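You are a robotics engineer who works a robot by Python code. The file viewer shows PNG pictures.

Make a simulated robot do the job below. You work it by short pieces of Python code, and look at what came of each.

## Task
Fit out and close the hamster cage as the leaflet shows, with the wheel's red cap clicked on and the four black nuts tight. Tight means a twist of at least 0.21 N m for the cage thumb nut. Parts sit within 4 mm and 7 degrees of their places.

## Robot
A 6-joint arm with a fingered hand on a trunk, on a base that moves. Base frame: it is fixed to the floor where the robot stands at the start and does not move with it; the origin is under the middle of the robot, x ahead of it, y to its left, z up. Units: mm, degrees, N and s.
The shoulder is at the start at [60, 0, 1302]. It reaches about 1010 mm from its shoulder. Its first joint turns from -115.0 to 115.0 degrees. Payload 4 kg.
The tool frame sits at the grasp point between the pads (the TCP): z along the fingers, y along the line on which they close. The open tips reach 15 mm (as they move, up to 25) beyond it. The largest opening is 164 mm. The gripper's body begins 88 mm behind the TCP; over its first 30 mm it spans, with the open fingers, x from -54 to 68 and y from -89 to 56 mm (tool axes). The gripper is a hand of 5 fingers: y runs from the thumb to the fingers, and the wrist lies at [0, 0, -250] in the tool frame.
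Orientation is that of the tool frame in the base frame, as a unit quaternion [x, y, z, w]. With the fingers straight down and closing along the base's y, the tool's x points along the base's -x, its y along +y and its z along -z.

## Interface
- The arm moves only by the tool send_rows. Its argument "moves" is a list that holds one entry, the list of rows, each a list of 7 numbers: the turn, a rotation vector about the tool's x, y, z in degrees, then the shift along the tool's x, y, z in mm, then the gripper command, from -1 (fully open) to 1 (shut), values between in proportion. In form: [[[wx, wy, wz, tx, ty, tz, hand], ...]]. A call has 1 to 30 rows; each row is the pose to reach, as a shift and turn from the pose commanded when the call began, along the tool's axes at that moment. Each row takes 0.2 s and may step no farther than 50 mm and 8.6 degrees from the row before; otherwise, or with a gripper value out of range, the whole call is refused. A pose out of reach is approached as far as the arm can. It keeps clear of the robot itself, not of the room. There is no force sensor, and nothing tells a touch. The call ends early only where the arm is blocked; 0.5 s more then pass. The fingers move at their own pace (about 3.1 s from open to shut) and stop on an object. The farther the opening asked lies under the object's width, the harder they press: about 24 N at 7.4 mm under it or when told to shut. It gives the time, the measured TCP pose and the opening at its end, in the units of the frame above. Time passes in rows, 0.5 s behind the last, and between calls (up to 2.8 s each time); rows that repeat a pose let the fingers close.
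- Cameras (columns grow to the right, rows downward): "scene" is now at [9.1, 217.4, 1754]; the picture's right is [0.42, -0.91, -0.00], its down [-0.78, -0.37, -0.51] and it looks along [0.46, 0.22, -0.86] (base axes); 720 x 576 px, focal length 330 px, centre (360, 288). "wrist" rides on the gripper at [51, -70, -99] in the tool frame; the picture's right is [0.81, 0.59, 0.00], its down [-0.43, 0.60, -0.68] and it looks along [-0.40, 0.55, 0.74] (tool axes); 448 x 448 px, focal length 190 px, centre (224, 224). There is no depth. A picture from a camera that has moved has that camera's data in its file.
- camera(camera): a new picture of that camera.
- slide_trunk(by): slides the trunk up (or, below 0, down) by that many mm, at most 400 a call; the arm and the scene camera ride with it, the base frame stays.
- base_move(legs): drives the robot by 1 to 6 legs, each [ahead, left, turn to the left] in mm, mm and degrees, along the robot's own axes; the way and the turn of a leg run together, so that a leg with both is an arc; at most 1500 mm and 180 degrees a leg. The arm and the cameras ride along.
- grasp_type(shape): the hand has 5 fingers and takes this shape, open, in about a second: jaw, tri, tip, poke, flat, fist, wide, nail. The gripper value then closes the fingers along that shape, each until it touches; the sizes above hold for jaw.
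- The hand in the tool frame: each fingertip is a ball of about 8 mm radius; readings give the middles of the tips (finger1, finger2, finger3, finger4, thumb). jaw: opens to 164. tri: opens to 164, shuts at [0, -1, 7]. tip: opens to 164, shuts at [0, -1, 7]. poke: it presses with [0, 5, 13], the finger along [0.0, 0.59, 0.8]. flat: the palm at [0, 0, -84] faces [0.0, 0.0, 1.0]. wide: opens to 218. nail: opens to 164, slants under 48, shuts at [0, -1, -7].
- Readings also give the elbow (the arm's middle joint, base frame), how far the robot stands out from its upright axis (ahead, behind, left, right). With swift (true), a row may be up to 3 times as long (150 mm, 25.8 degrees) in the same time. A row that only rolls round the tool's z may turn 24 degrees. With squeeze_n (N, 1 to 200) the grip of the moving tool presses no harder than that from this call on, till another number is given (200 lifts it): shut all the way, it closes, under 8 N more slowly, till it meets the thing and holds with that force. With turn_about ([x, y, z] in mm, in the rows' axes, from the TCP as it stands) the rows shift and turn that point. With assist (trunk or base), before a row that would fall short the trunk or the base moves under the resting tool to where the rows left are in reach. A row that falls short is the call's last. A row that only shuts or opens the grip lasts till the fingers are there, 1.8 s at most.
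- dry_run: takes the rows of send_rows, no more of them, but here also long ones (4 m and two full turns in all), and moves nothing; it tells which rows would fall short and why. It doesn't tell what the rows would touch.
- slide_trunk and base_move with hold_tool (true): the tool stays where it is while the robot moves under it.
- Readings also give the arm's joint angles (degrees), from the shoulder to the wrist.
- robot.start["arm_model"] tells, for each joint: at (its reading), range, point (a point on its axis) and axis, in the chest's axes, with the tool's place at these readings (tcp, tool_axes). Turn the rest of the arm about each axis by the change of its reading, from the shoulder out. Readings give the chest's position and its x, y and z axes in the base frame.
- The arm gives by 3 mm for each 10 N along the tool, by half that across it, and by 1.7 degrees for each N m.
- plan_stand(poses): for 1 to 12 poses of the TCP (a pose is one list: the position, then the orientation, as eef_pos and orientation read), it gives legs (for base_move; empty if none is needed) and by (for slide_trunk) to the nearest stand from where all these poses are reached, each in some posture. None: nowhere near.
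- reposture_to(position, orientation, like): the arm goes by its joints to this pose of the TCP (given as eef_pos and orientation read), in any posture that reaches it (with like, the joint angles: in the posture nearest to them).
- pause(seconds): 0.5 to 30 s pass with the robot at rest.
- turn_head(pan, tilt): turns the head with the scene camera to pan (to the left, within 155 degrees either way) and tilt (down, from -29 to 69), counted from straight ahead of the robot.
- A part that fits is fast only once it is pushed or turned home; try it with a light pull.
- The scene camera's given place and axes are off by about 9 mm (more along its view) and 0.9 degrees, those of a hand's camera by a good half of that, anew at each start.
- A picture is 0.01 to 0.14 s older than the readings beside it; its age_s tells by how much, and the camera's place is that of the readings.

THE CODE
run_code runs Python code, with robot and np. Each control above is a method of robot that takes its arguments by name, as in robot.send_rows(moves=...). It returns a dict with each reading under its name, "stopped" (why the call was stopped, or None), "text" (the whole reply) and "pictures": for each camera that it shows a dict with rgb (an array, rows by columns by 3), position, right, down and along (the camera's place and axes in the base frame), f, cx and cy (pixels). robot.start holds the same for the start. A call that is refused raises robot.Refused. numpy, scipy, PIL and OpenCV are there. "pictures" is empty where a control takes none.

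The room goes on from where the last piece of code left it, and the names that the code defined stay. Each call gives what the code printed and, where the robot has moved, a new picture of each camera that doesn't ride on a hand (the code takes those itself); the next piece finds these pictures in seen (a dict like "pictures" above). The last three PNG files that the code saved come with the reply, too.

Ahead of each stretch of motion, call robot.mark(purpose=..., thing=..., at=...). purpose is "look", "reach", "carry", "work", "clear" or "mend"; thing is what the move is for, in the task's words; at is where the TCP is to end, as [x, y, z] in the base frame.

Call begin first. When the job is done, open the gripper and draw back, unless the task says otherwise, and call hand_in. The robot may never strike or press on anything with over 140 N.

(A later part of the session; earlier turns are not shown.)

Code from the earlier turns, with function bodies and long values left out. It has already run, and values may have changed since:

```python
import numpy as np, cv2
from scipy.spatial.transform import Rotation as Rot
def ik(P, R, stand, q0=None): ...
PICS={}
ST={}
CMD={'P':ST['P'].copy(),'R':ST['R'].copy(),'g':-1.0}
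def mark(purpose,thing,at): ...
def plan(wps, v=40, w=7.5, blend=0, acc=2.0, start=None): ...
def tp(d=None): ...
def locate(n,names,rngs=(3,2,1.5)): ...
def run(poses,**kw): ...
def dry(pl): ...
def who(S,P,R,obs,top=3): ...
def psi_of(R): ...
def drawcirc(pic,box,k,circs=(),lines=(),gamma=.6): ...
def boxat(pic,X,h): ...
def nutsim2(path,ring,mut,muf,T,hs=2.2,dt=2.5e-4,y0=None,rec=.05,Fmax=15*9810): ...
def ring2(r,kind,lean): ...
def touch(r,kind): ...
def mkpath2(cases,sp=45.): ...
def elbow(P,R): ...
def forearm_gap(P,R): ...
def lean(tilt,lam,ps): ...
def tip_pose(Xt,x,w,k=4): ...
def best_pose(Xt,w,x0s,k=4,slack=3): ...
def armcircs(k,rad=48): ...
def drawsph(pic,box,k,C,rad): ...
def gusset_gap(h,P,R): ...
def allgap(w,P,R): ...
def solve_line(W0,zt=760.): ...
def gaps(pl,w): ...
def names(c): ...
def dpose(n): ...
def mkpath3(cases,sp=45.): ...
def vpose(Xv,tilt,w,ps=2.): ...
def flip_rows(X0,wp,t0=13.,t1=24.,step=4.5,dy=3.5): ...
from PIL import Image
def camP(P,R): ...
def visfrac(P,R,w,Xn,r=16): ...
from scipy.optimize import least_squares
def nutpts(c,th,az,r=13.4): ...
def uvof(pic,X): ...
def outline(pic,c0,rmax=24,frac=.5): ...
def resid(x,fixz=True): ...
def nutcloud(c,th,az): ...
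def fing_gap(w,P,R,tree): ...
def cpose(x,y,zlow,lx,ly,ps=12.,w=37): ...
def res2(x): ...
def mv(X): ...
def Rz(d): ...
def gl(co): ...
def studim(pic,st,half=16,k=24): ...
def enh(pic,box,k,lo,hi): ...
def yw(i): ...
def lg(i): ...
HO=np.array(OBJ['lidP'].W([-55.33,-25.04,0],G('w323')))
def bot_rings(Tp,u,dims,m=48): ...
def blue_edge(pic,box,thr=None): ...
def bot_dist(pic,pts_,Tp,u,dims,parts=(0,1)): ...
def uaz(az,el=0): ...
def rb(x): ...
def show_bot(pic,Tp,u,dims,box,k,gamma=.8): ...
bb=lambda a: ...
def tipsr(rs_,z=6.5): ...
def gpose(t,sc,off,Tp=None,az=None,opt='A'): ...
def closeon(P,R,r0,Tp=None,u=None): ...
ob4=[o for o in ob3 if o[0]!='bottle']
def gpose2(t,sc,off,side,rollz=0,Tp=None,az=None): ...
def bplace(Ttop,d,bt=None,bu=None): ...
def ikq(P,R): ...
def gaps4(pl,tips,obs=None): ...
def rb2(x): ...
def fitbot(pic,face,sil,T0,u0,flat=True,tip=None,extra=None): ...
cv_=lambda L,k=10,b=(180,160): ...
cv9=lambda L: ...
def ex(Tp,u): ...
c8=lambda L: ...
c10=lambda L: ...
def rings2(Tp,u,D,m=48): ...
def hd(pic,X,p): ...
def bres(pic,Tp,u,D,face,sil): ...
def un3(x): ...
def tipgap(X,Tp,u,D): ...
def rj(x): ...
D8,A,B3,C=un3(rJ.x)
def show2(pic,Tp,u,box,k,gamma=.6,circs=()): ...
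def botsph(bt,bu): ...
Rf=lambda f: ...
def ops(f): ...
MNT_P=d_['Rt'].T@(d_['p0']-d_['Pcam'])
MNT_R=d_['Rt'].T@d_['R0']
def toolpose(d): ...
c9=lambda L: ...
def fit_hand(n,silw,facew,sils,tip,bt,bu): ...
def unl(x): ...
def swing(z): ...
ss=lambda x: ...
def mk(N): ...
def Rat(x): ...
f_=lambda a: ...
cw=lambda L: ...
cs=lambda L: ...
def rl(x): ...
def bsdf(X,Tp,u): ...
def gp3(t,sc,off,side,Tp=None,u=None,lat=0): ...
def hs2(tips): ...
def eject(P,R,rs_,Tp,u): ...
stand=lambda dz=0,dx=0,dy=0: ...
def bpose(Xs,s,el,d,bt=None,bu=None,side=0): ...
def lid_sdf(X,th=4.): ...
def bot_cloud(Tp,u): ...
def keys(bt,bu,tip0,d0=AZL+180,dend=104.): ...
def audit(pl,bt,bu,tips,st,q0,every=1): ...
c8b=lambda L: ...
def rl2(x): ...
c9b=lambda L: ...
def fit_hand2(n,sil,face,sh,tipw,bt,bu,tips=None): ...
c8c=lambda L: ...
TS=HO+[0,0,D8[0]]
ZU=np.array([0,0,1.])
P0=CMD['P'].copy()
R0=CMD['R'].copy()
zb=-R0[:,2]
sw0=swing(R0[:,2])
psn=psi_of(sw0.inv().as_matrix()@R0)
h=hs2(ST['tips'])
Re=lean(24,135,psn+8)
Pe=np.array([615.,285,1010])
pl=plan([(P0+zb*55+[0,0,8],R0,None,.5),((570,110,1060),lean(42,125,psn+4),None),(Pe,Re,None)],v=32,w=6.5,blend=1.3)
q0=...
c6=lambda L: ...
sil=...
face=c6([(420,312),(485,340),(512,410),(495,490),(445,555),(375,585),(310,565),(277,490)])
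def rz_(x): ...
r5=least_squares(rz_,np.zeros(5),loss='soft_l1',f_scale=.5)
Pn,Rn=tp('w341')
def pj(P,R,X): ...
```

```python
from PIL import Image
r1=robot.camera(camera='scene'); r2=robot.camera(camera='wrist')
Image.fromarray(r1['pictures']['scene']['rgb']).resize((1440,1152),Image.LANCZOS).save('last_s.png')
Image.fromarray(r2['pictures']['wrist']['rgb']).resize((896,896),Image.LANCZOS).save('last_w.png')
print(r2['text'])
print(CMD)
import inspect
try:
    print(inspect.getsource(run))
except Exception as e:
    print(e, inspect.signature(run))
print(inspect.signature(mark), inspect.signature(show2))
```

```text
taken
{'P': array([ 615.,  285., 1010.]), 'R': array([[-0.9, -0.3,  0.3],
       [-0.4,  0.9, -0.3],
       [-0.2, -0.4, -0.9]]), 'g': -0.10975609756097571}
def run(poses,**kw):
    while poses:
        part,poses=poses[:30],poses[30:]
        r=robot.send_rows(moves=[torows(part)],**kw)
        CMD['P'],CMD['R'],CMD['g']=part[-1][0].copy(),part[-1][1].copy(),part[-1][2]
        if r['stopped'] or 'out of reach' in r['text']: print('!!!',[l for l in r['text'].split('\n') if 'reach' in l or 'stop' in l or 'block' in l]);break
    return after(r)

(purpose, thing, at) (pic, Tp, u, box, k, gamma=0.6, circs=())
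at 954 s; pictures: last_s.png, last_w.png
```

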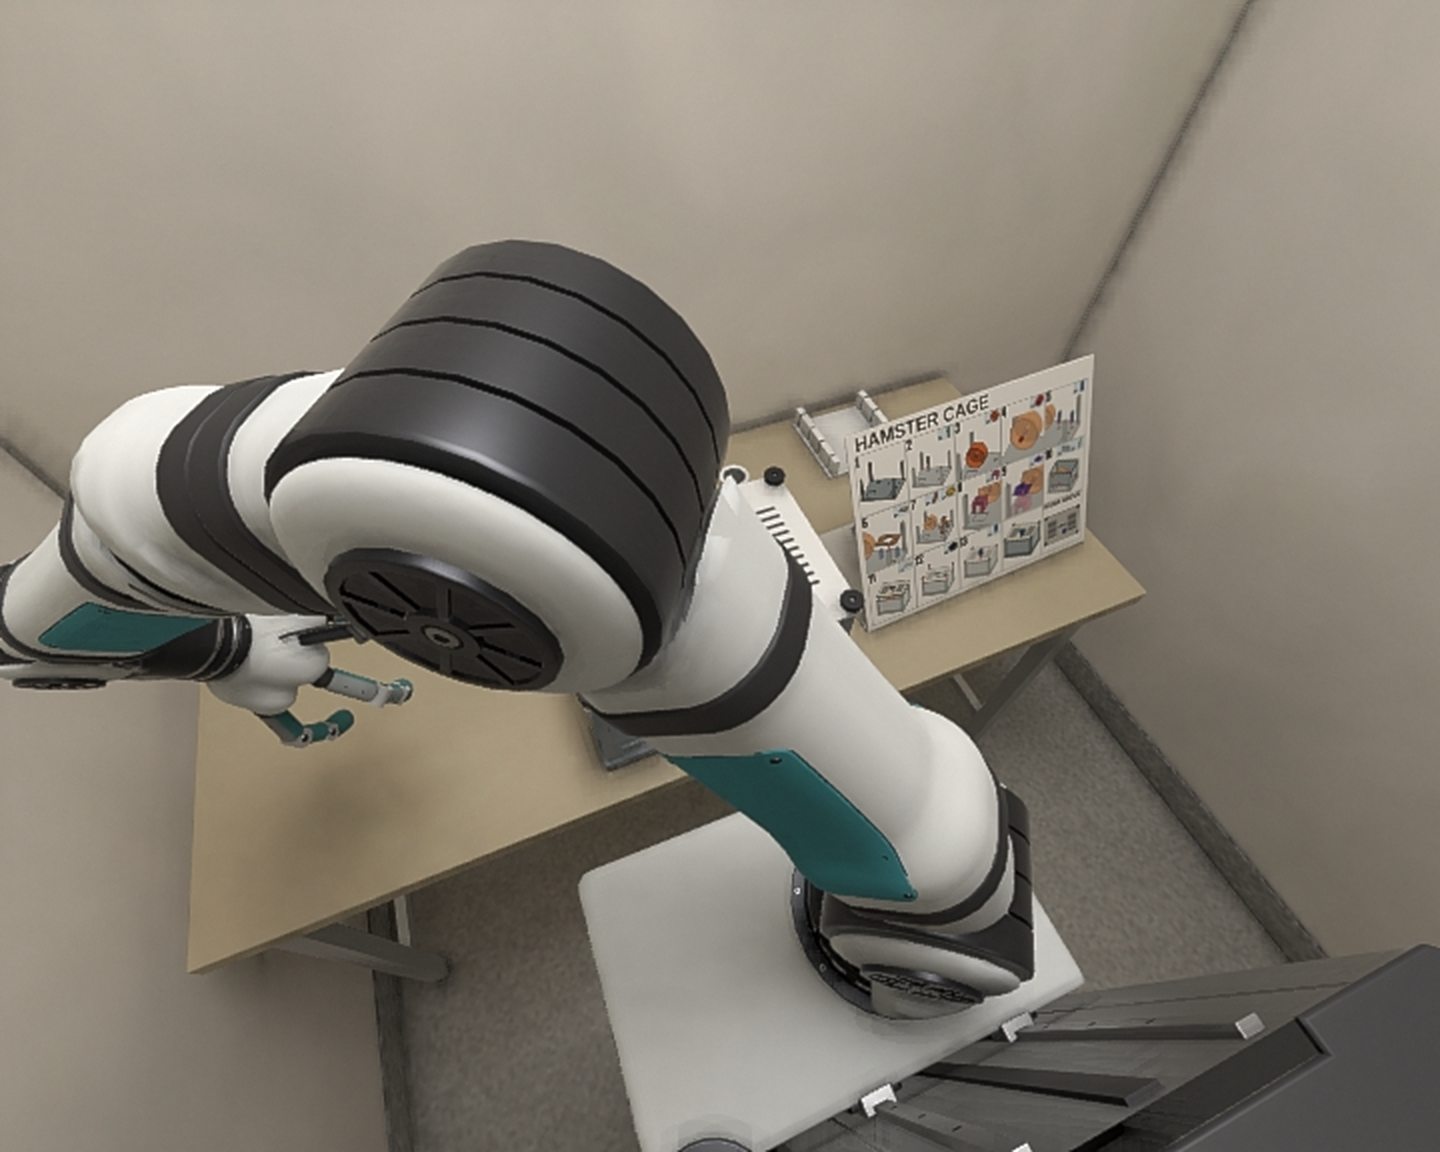

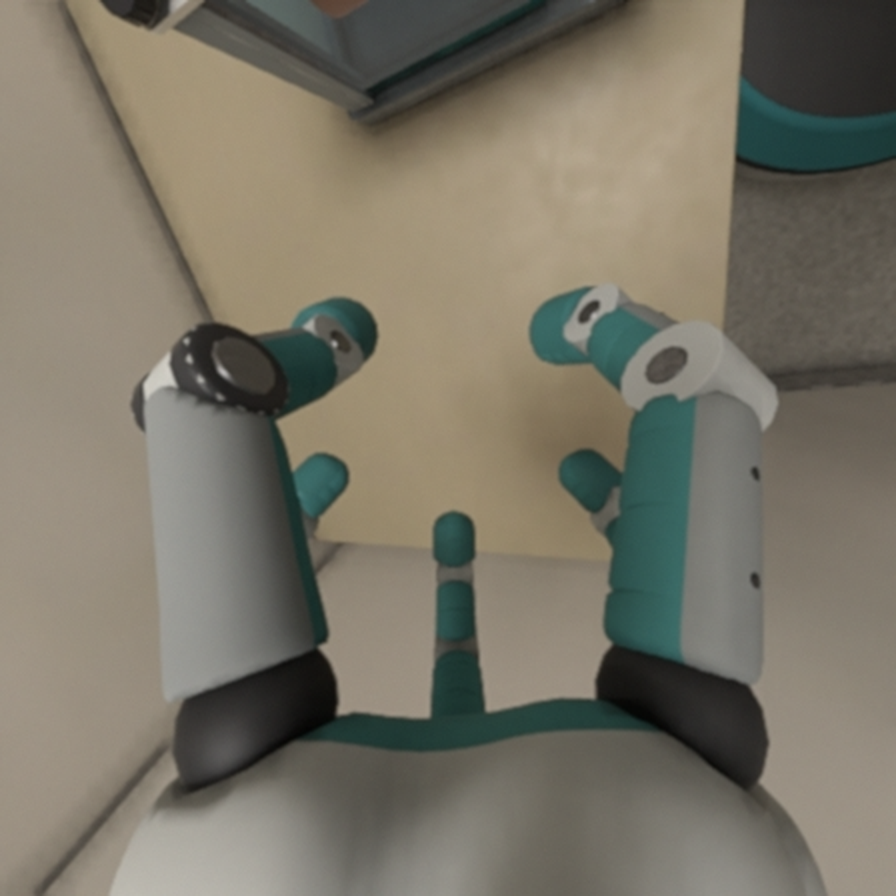

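```python
cr=np.array([0.81,0.59,0.]);cd=np.array([-0.43,0.60,-0.68]);ca=np.array([-0.40,0.55,0.74]);cp=np.array([51,-70,-99.])
cr/=np.linalg.norm(cr)
def _px(P,R,X):
    v=R.T@(X-P)-cp
    return np.round([224+190*(v@cr)/(v@ca),224+190*(v@cd)/(v@ca),v@ca])
for th in (0,20,25,30,35,40,45):
    R_=CMD['R']@Rot.from_rotvec(cr*np.radians(th)).as_matrix()
    print(th,_px(CMD['P'],R_,TS),_px(CMD['P'],R_,HO),'wrist',np.round(CMD['P']+R_@[0,0,-250]),'cam',np.round(CMD['P']+R_@cp))
for th in (30,40):
    pl_=[(CMD['P'].copy(),CMD['R']@Rot.from_rotvec(cr*np.radians(a)).as_matrix(),CMD['g']) for a in np.linspace(0,th,7)[1:]]
    dry(pl_)
```

```text
0 [ 564. 2744.  -27.] [ -101. -4034.    17.] wrist [ 543.  357. 1238.] cam [ 561.  232. 1118.]
20 [ 136. -491.  103.] [ 188. -269.  153.] wrist [ 572.  433. 1207.] cam [ 566.  276. 1132.]
25 [ 157. -316.  137.] [ 195. -176.  187.] wrist [ 581.  449. 1196.] cam [ 568.  287. 1133.]
30 [ 171. -208.  171.] [ 199. -109.  221.] wrist [ 589.  464. 1182.] cam [ 570.  298. 1133.]
35 [ 179. -133.  204.] [202. -59. 254.] wrist [ 598.  478. 1168.] cam [ 573.  309. 1132.]
40 [186. -77. 237.] [205. -19. 287.] wrist [ 607.  490. 1152.] cam [ 576.  320. 1131.]
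45 [190. -34. 269.] [207.  14. 318.] wrist [ 616.  501. 1136.] cam [ 580.  331. 1128.]
dry: ['would fall short: row 4, 5, 6 (row 4: joint 5 at its end (1 is at the shoulder); short by 2.0 mm and 3.0 degrees; the last pose is in reach with the trunk moved by 300.0 mm; with assist the robot looks for a place from which the rows are in reach)']
dry: ['would fall short: row 3, 4, 5, 6 (row 3: joint 5 at its end (1 is at the shoulder); short by 1.0 mm and 3.0 degrees; no clear posture reaches the last pose from here; it does with the base 71.0 mm ahead and 71.0 to the left and the trunk moved by 300.0; it does with the tool turned by [25.0, 9.0, 14.0] degrees about the base axes; with assist the robot looks for a place from which the rows are in reach)']
at 954 s; pictures: scene
```

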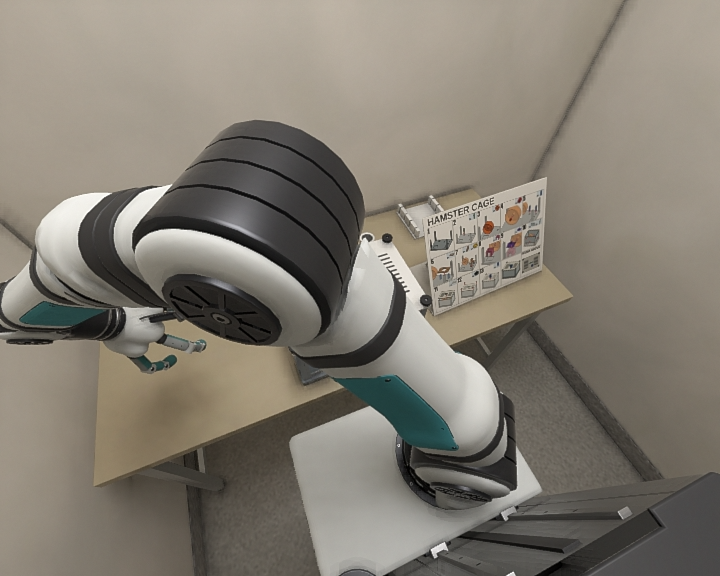

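```python
mark('look','hamster cage with the bottle',CMD['P'])
pl_=[(CMD['P'].copy(),CMD['R']@Rot.from_rotvec([0,0,np.radians(a)]).as_matrix(),CMD['g']) for a in np.linspace(0,155,8)[1:]]
if dry(pl_):
    run(pl_)
r2=robot.camera(camera='wrist')
Image.fromarray(r2['pictures']['wrist']['rgb']).resize((1344,1344),Image.LANCZOS).save('last_w.png')
print(list(PICS.keys())[-4:])
```

```text
dry: ['every row is in reach']
pic 342 t 956.3 stopped None P [ 614.2  285.4 1009.4] err [-0.8  0.4 -0.6] rot err [ 0.1 -0.2 -0.2] w 91.2 q [-55.6  26.2   0.  100.8 -27.5  60.6 114.9] chest [ 175.3  -83.7 1151.1]
['w341', 's341', 'w342', 's342']
at 956 s; pictures: scene, last_w.png
```

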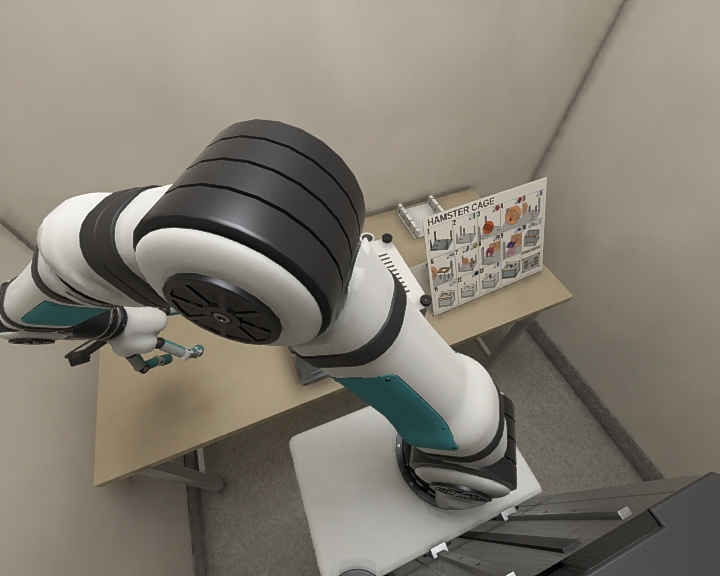

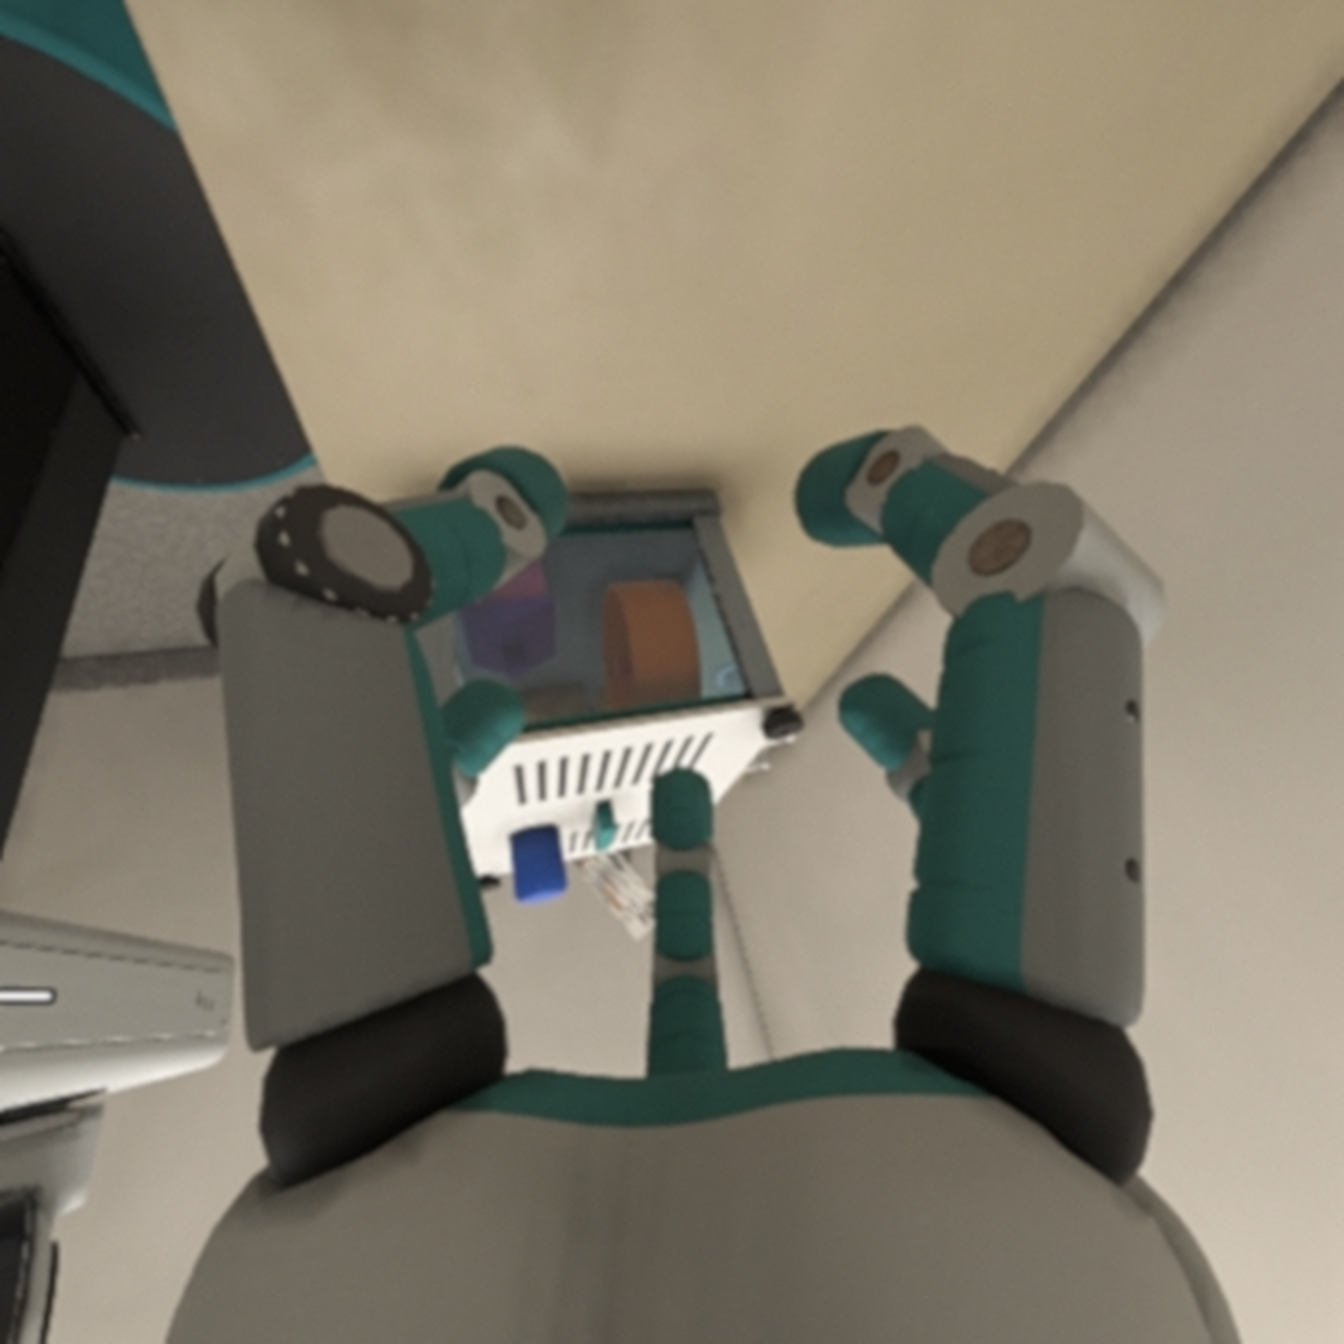

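```python
try:
    o_=show2(PICS['w342'],TS,ZU,(140,150,280,320),7)
    print(type(o_))
    if hasattr(o_,'save'): o_.save('ov.png')
except Exception as e:
    print('err',e)
    try:
        o_=show2('w342',TS,ZU,(140,150,280,320),7)
        if hasattr(o_,'save'): o_.save('ov.png')
    except Exception as e: print('err',e)
im=Image.fromarray(PICS['w342']['rgb']).crop((140,150,280,320)).resize((980,1190),Image.BICUBIC).rotate(180)
im.save('crop.png')
```

```text
err unhashable type: 'dict'
at 956 s; pictures: crop.png
```

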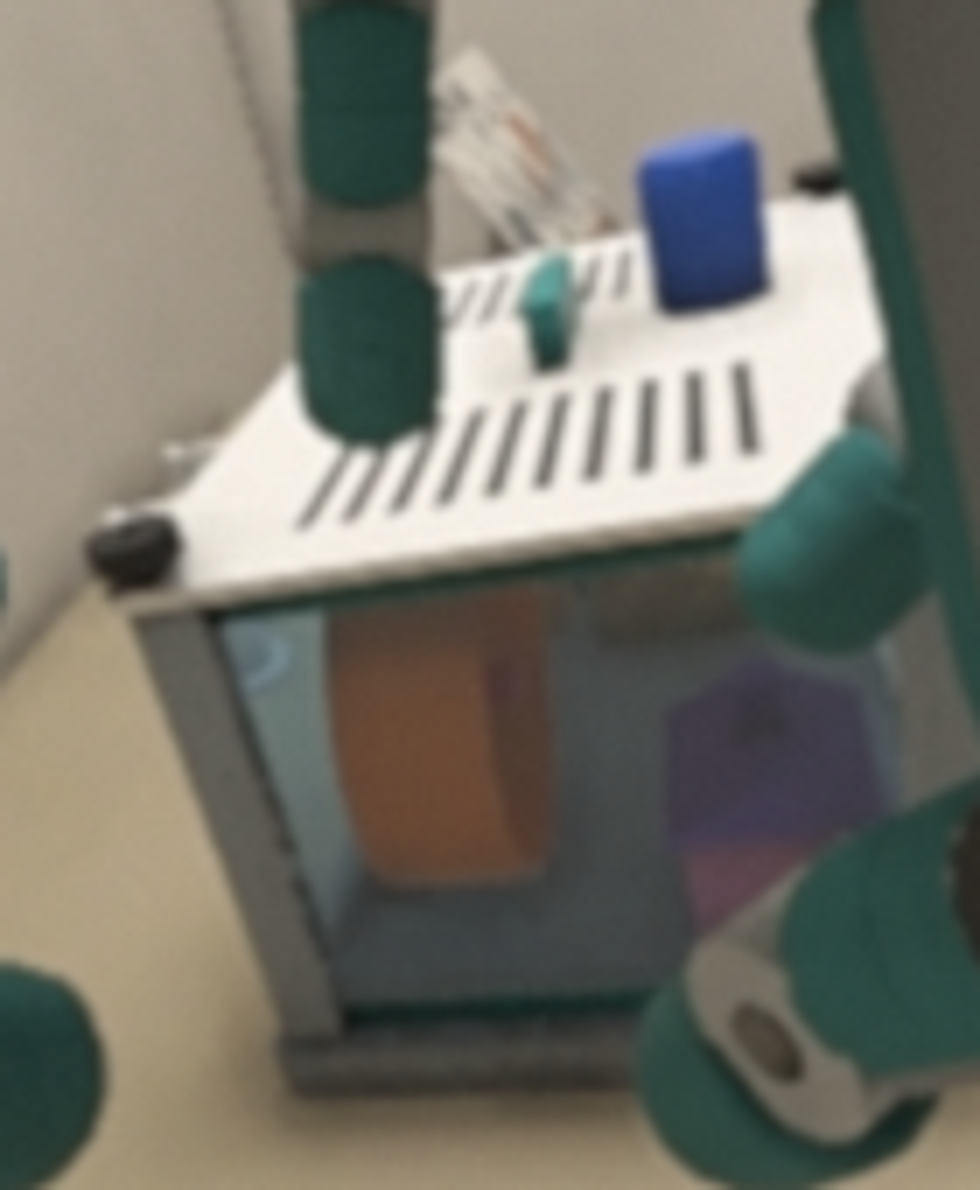

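```python
o_=show2('w342',TS,ZU,(155,255,215,315),14)
print(type(o_))
Image.fromarray(np.asarray(o_)).save('ov.png') if o_ is not None else None
```

```text
<class 'numpy.ndarray'>
at 956 s; pictures: ov.png
```

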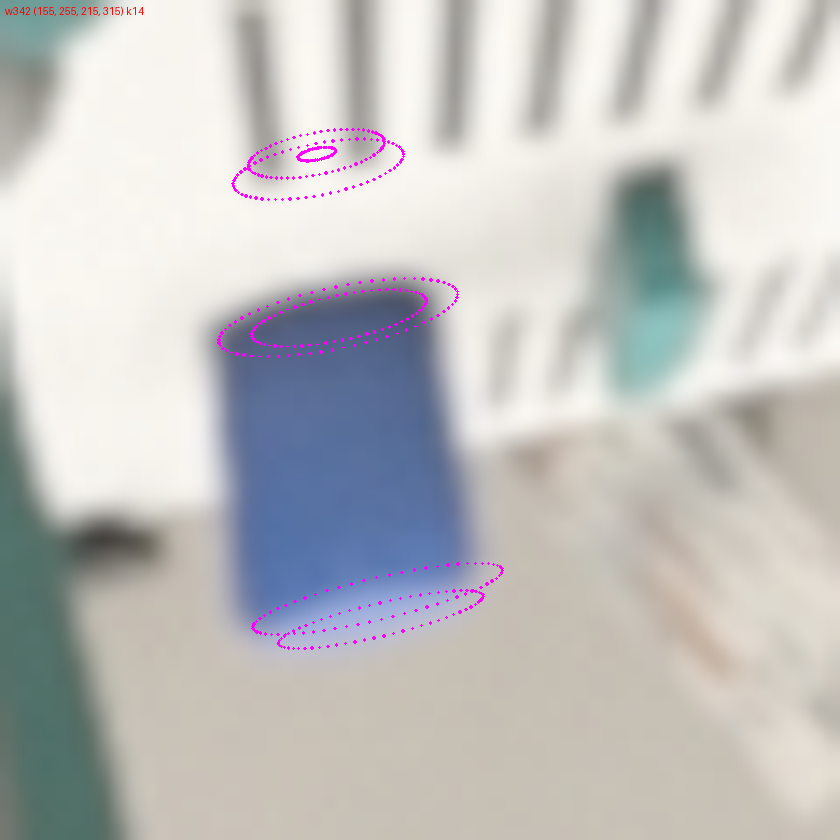

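Request:
hand_in()

```text
Handed in.
```

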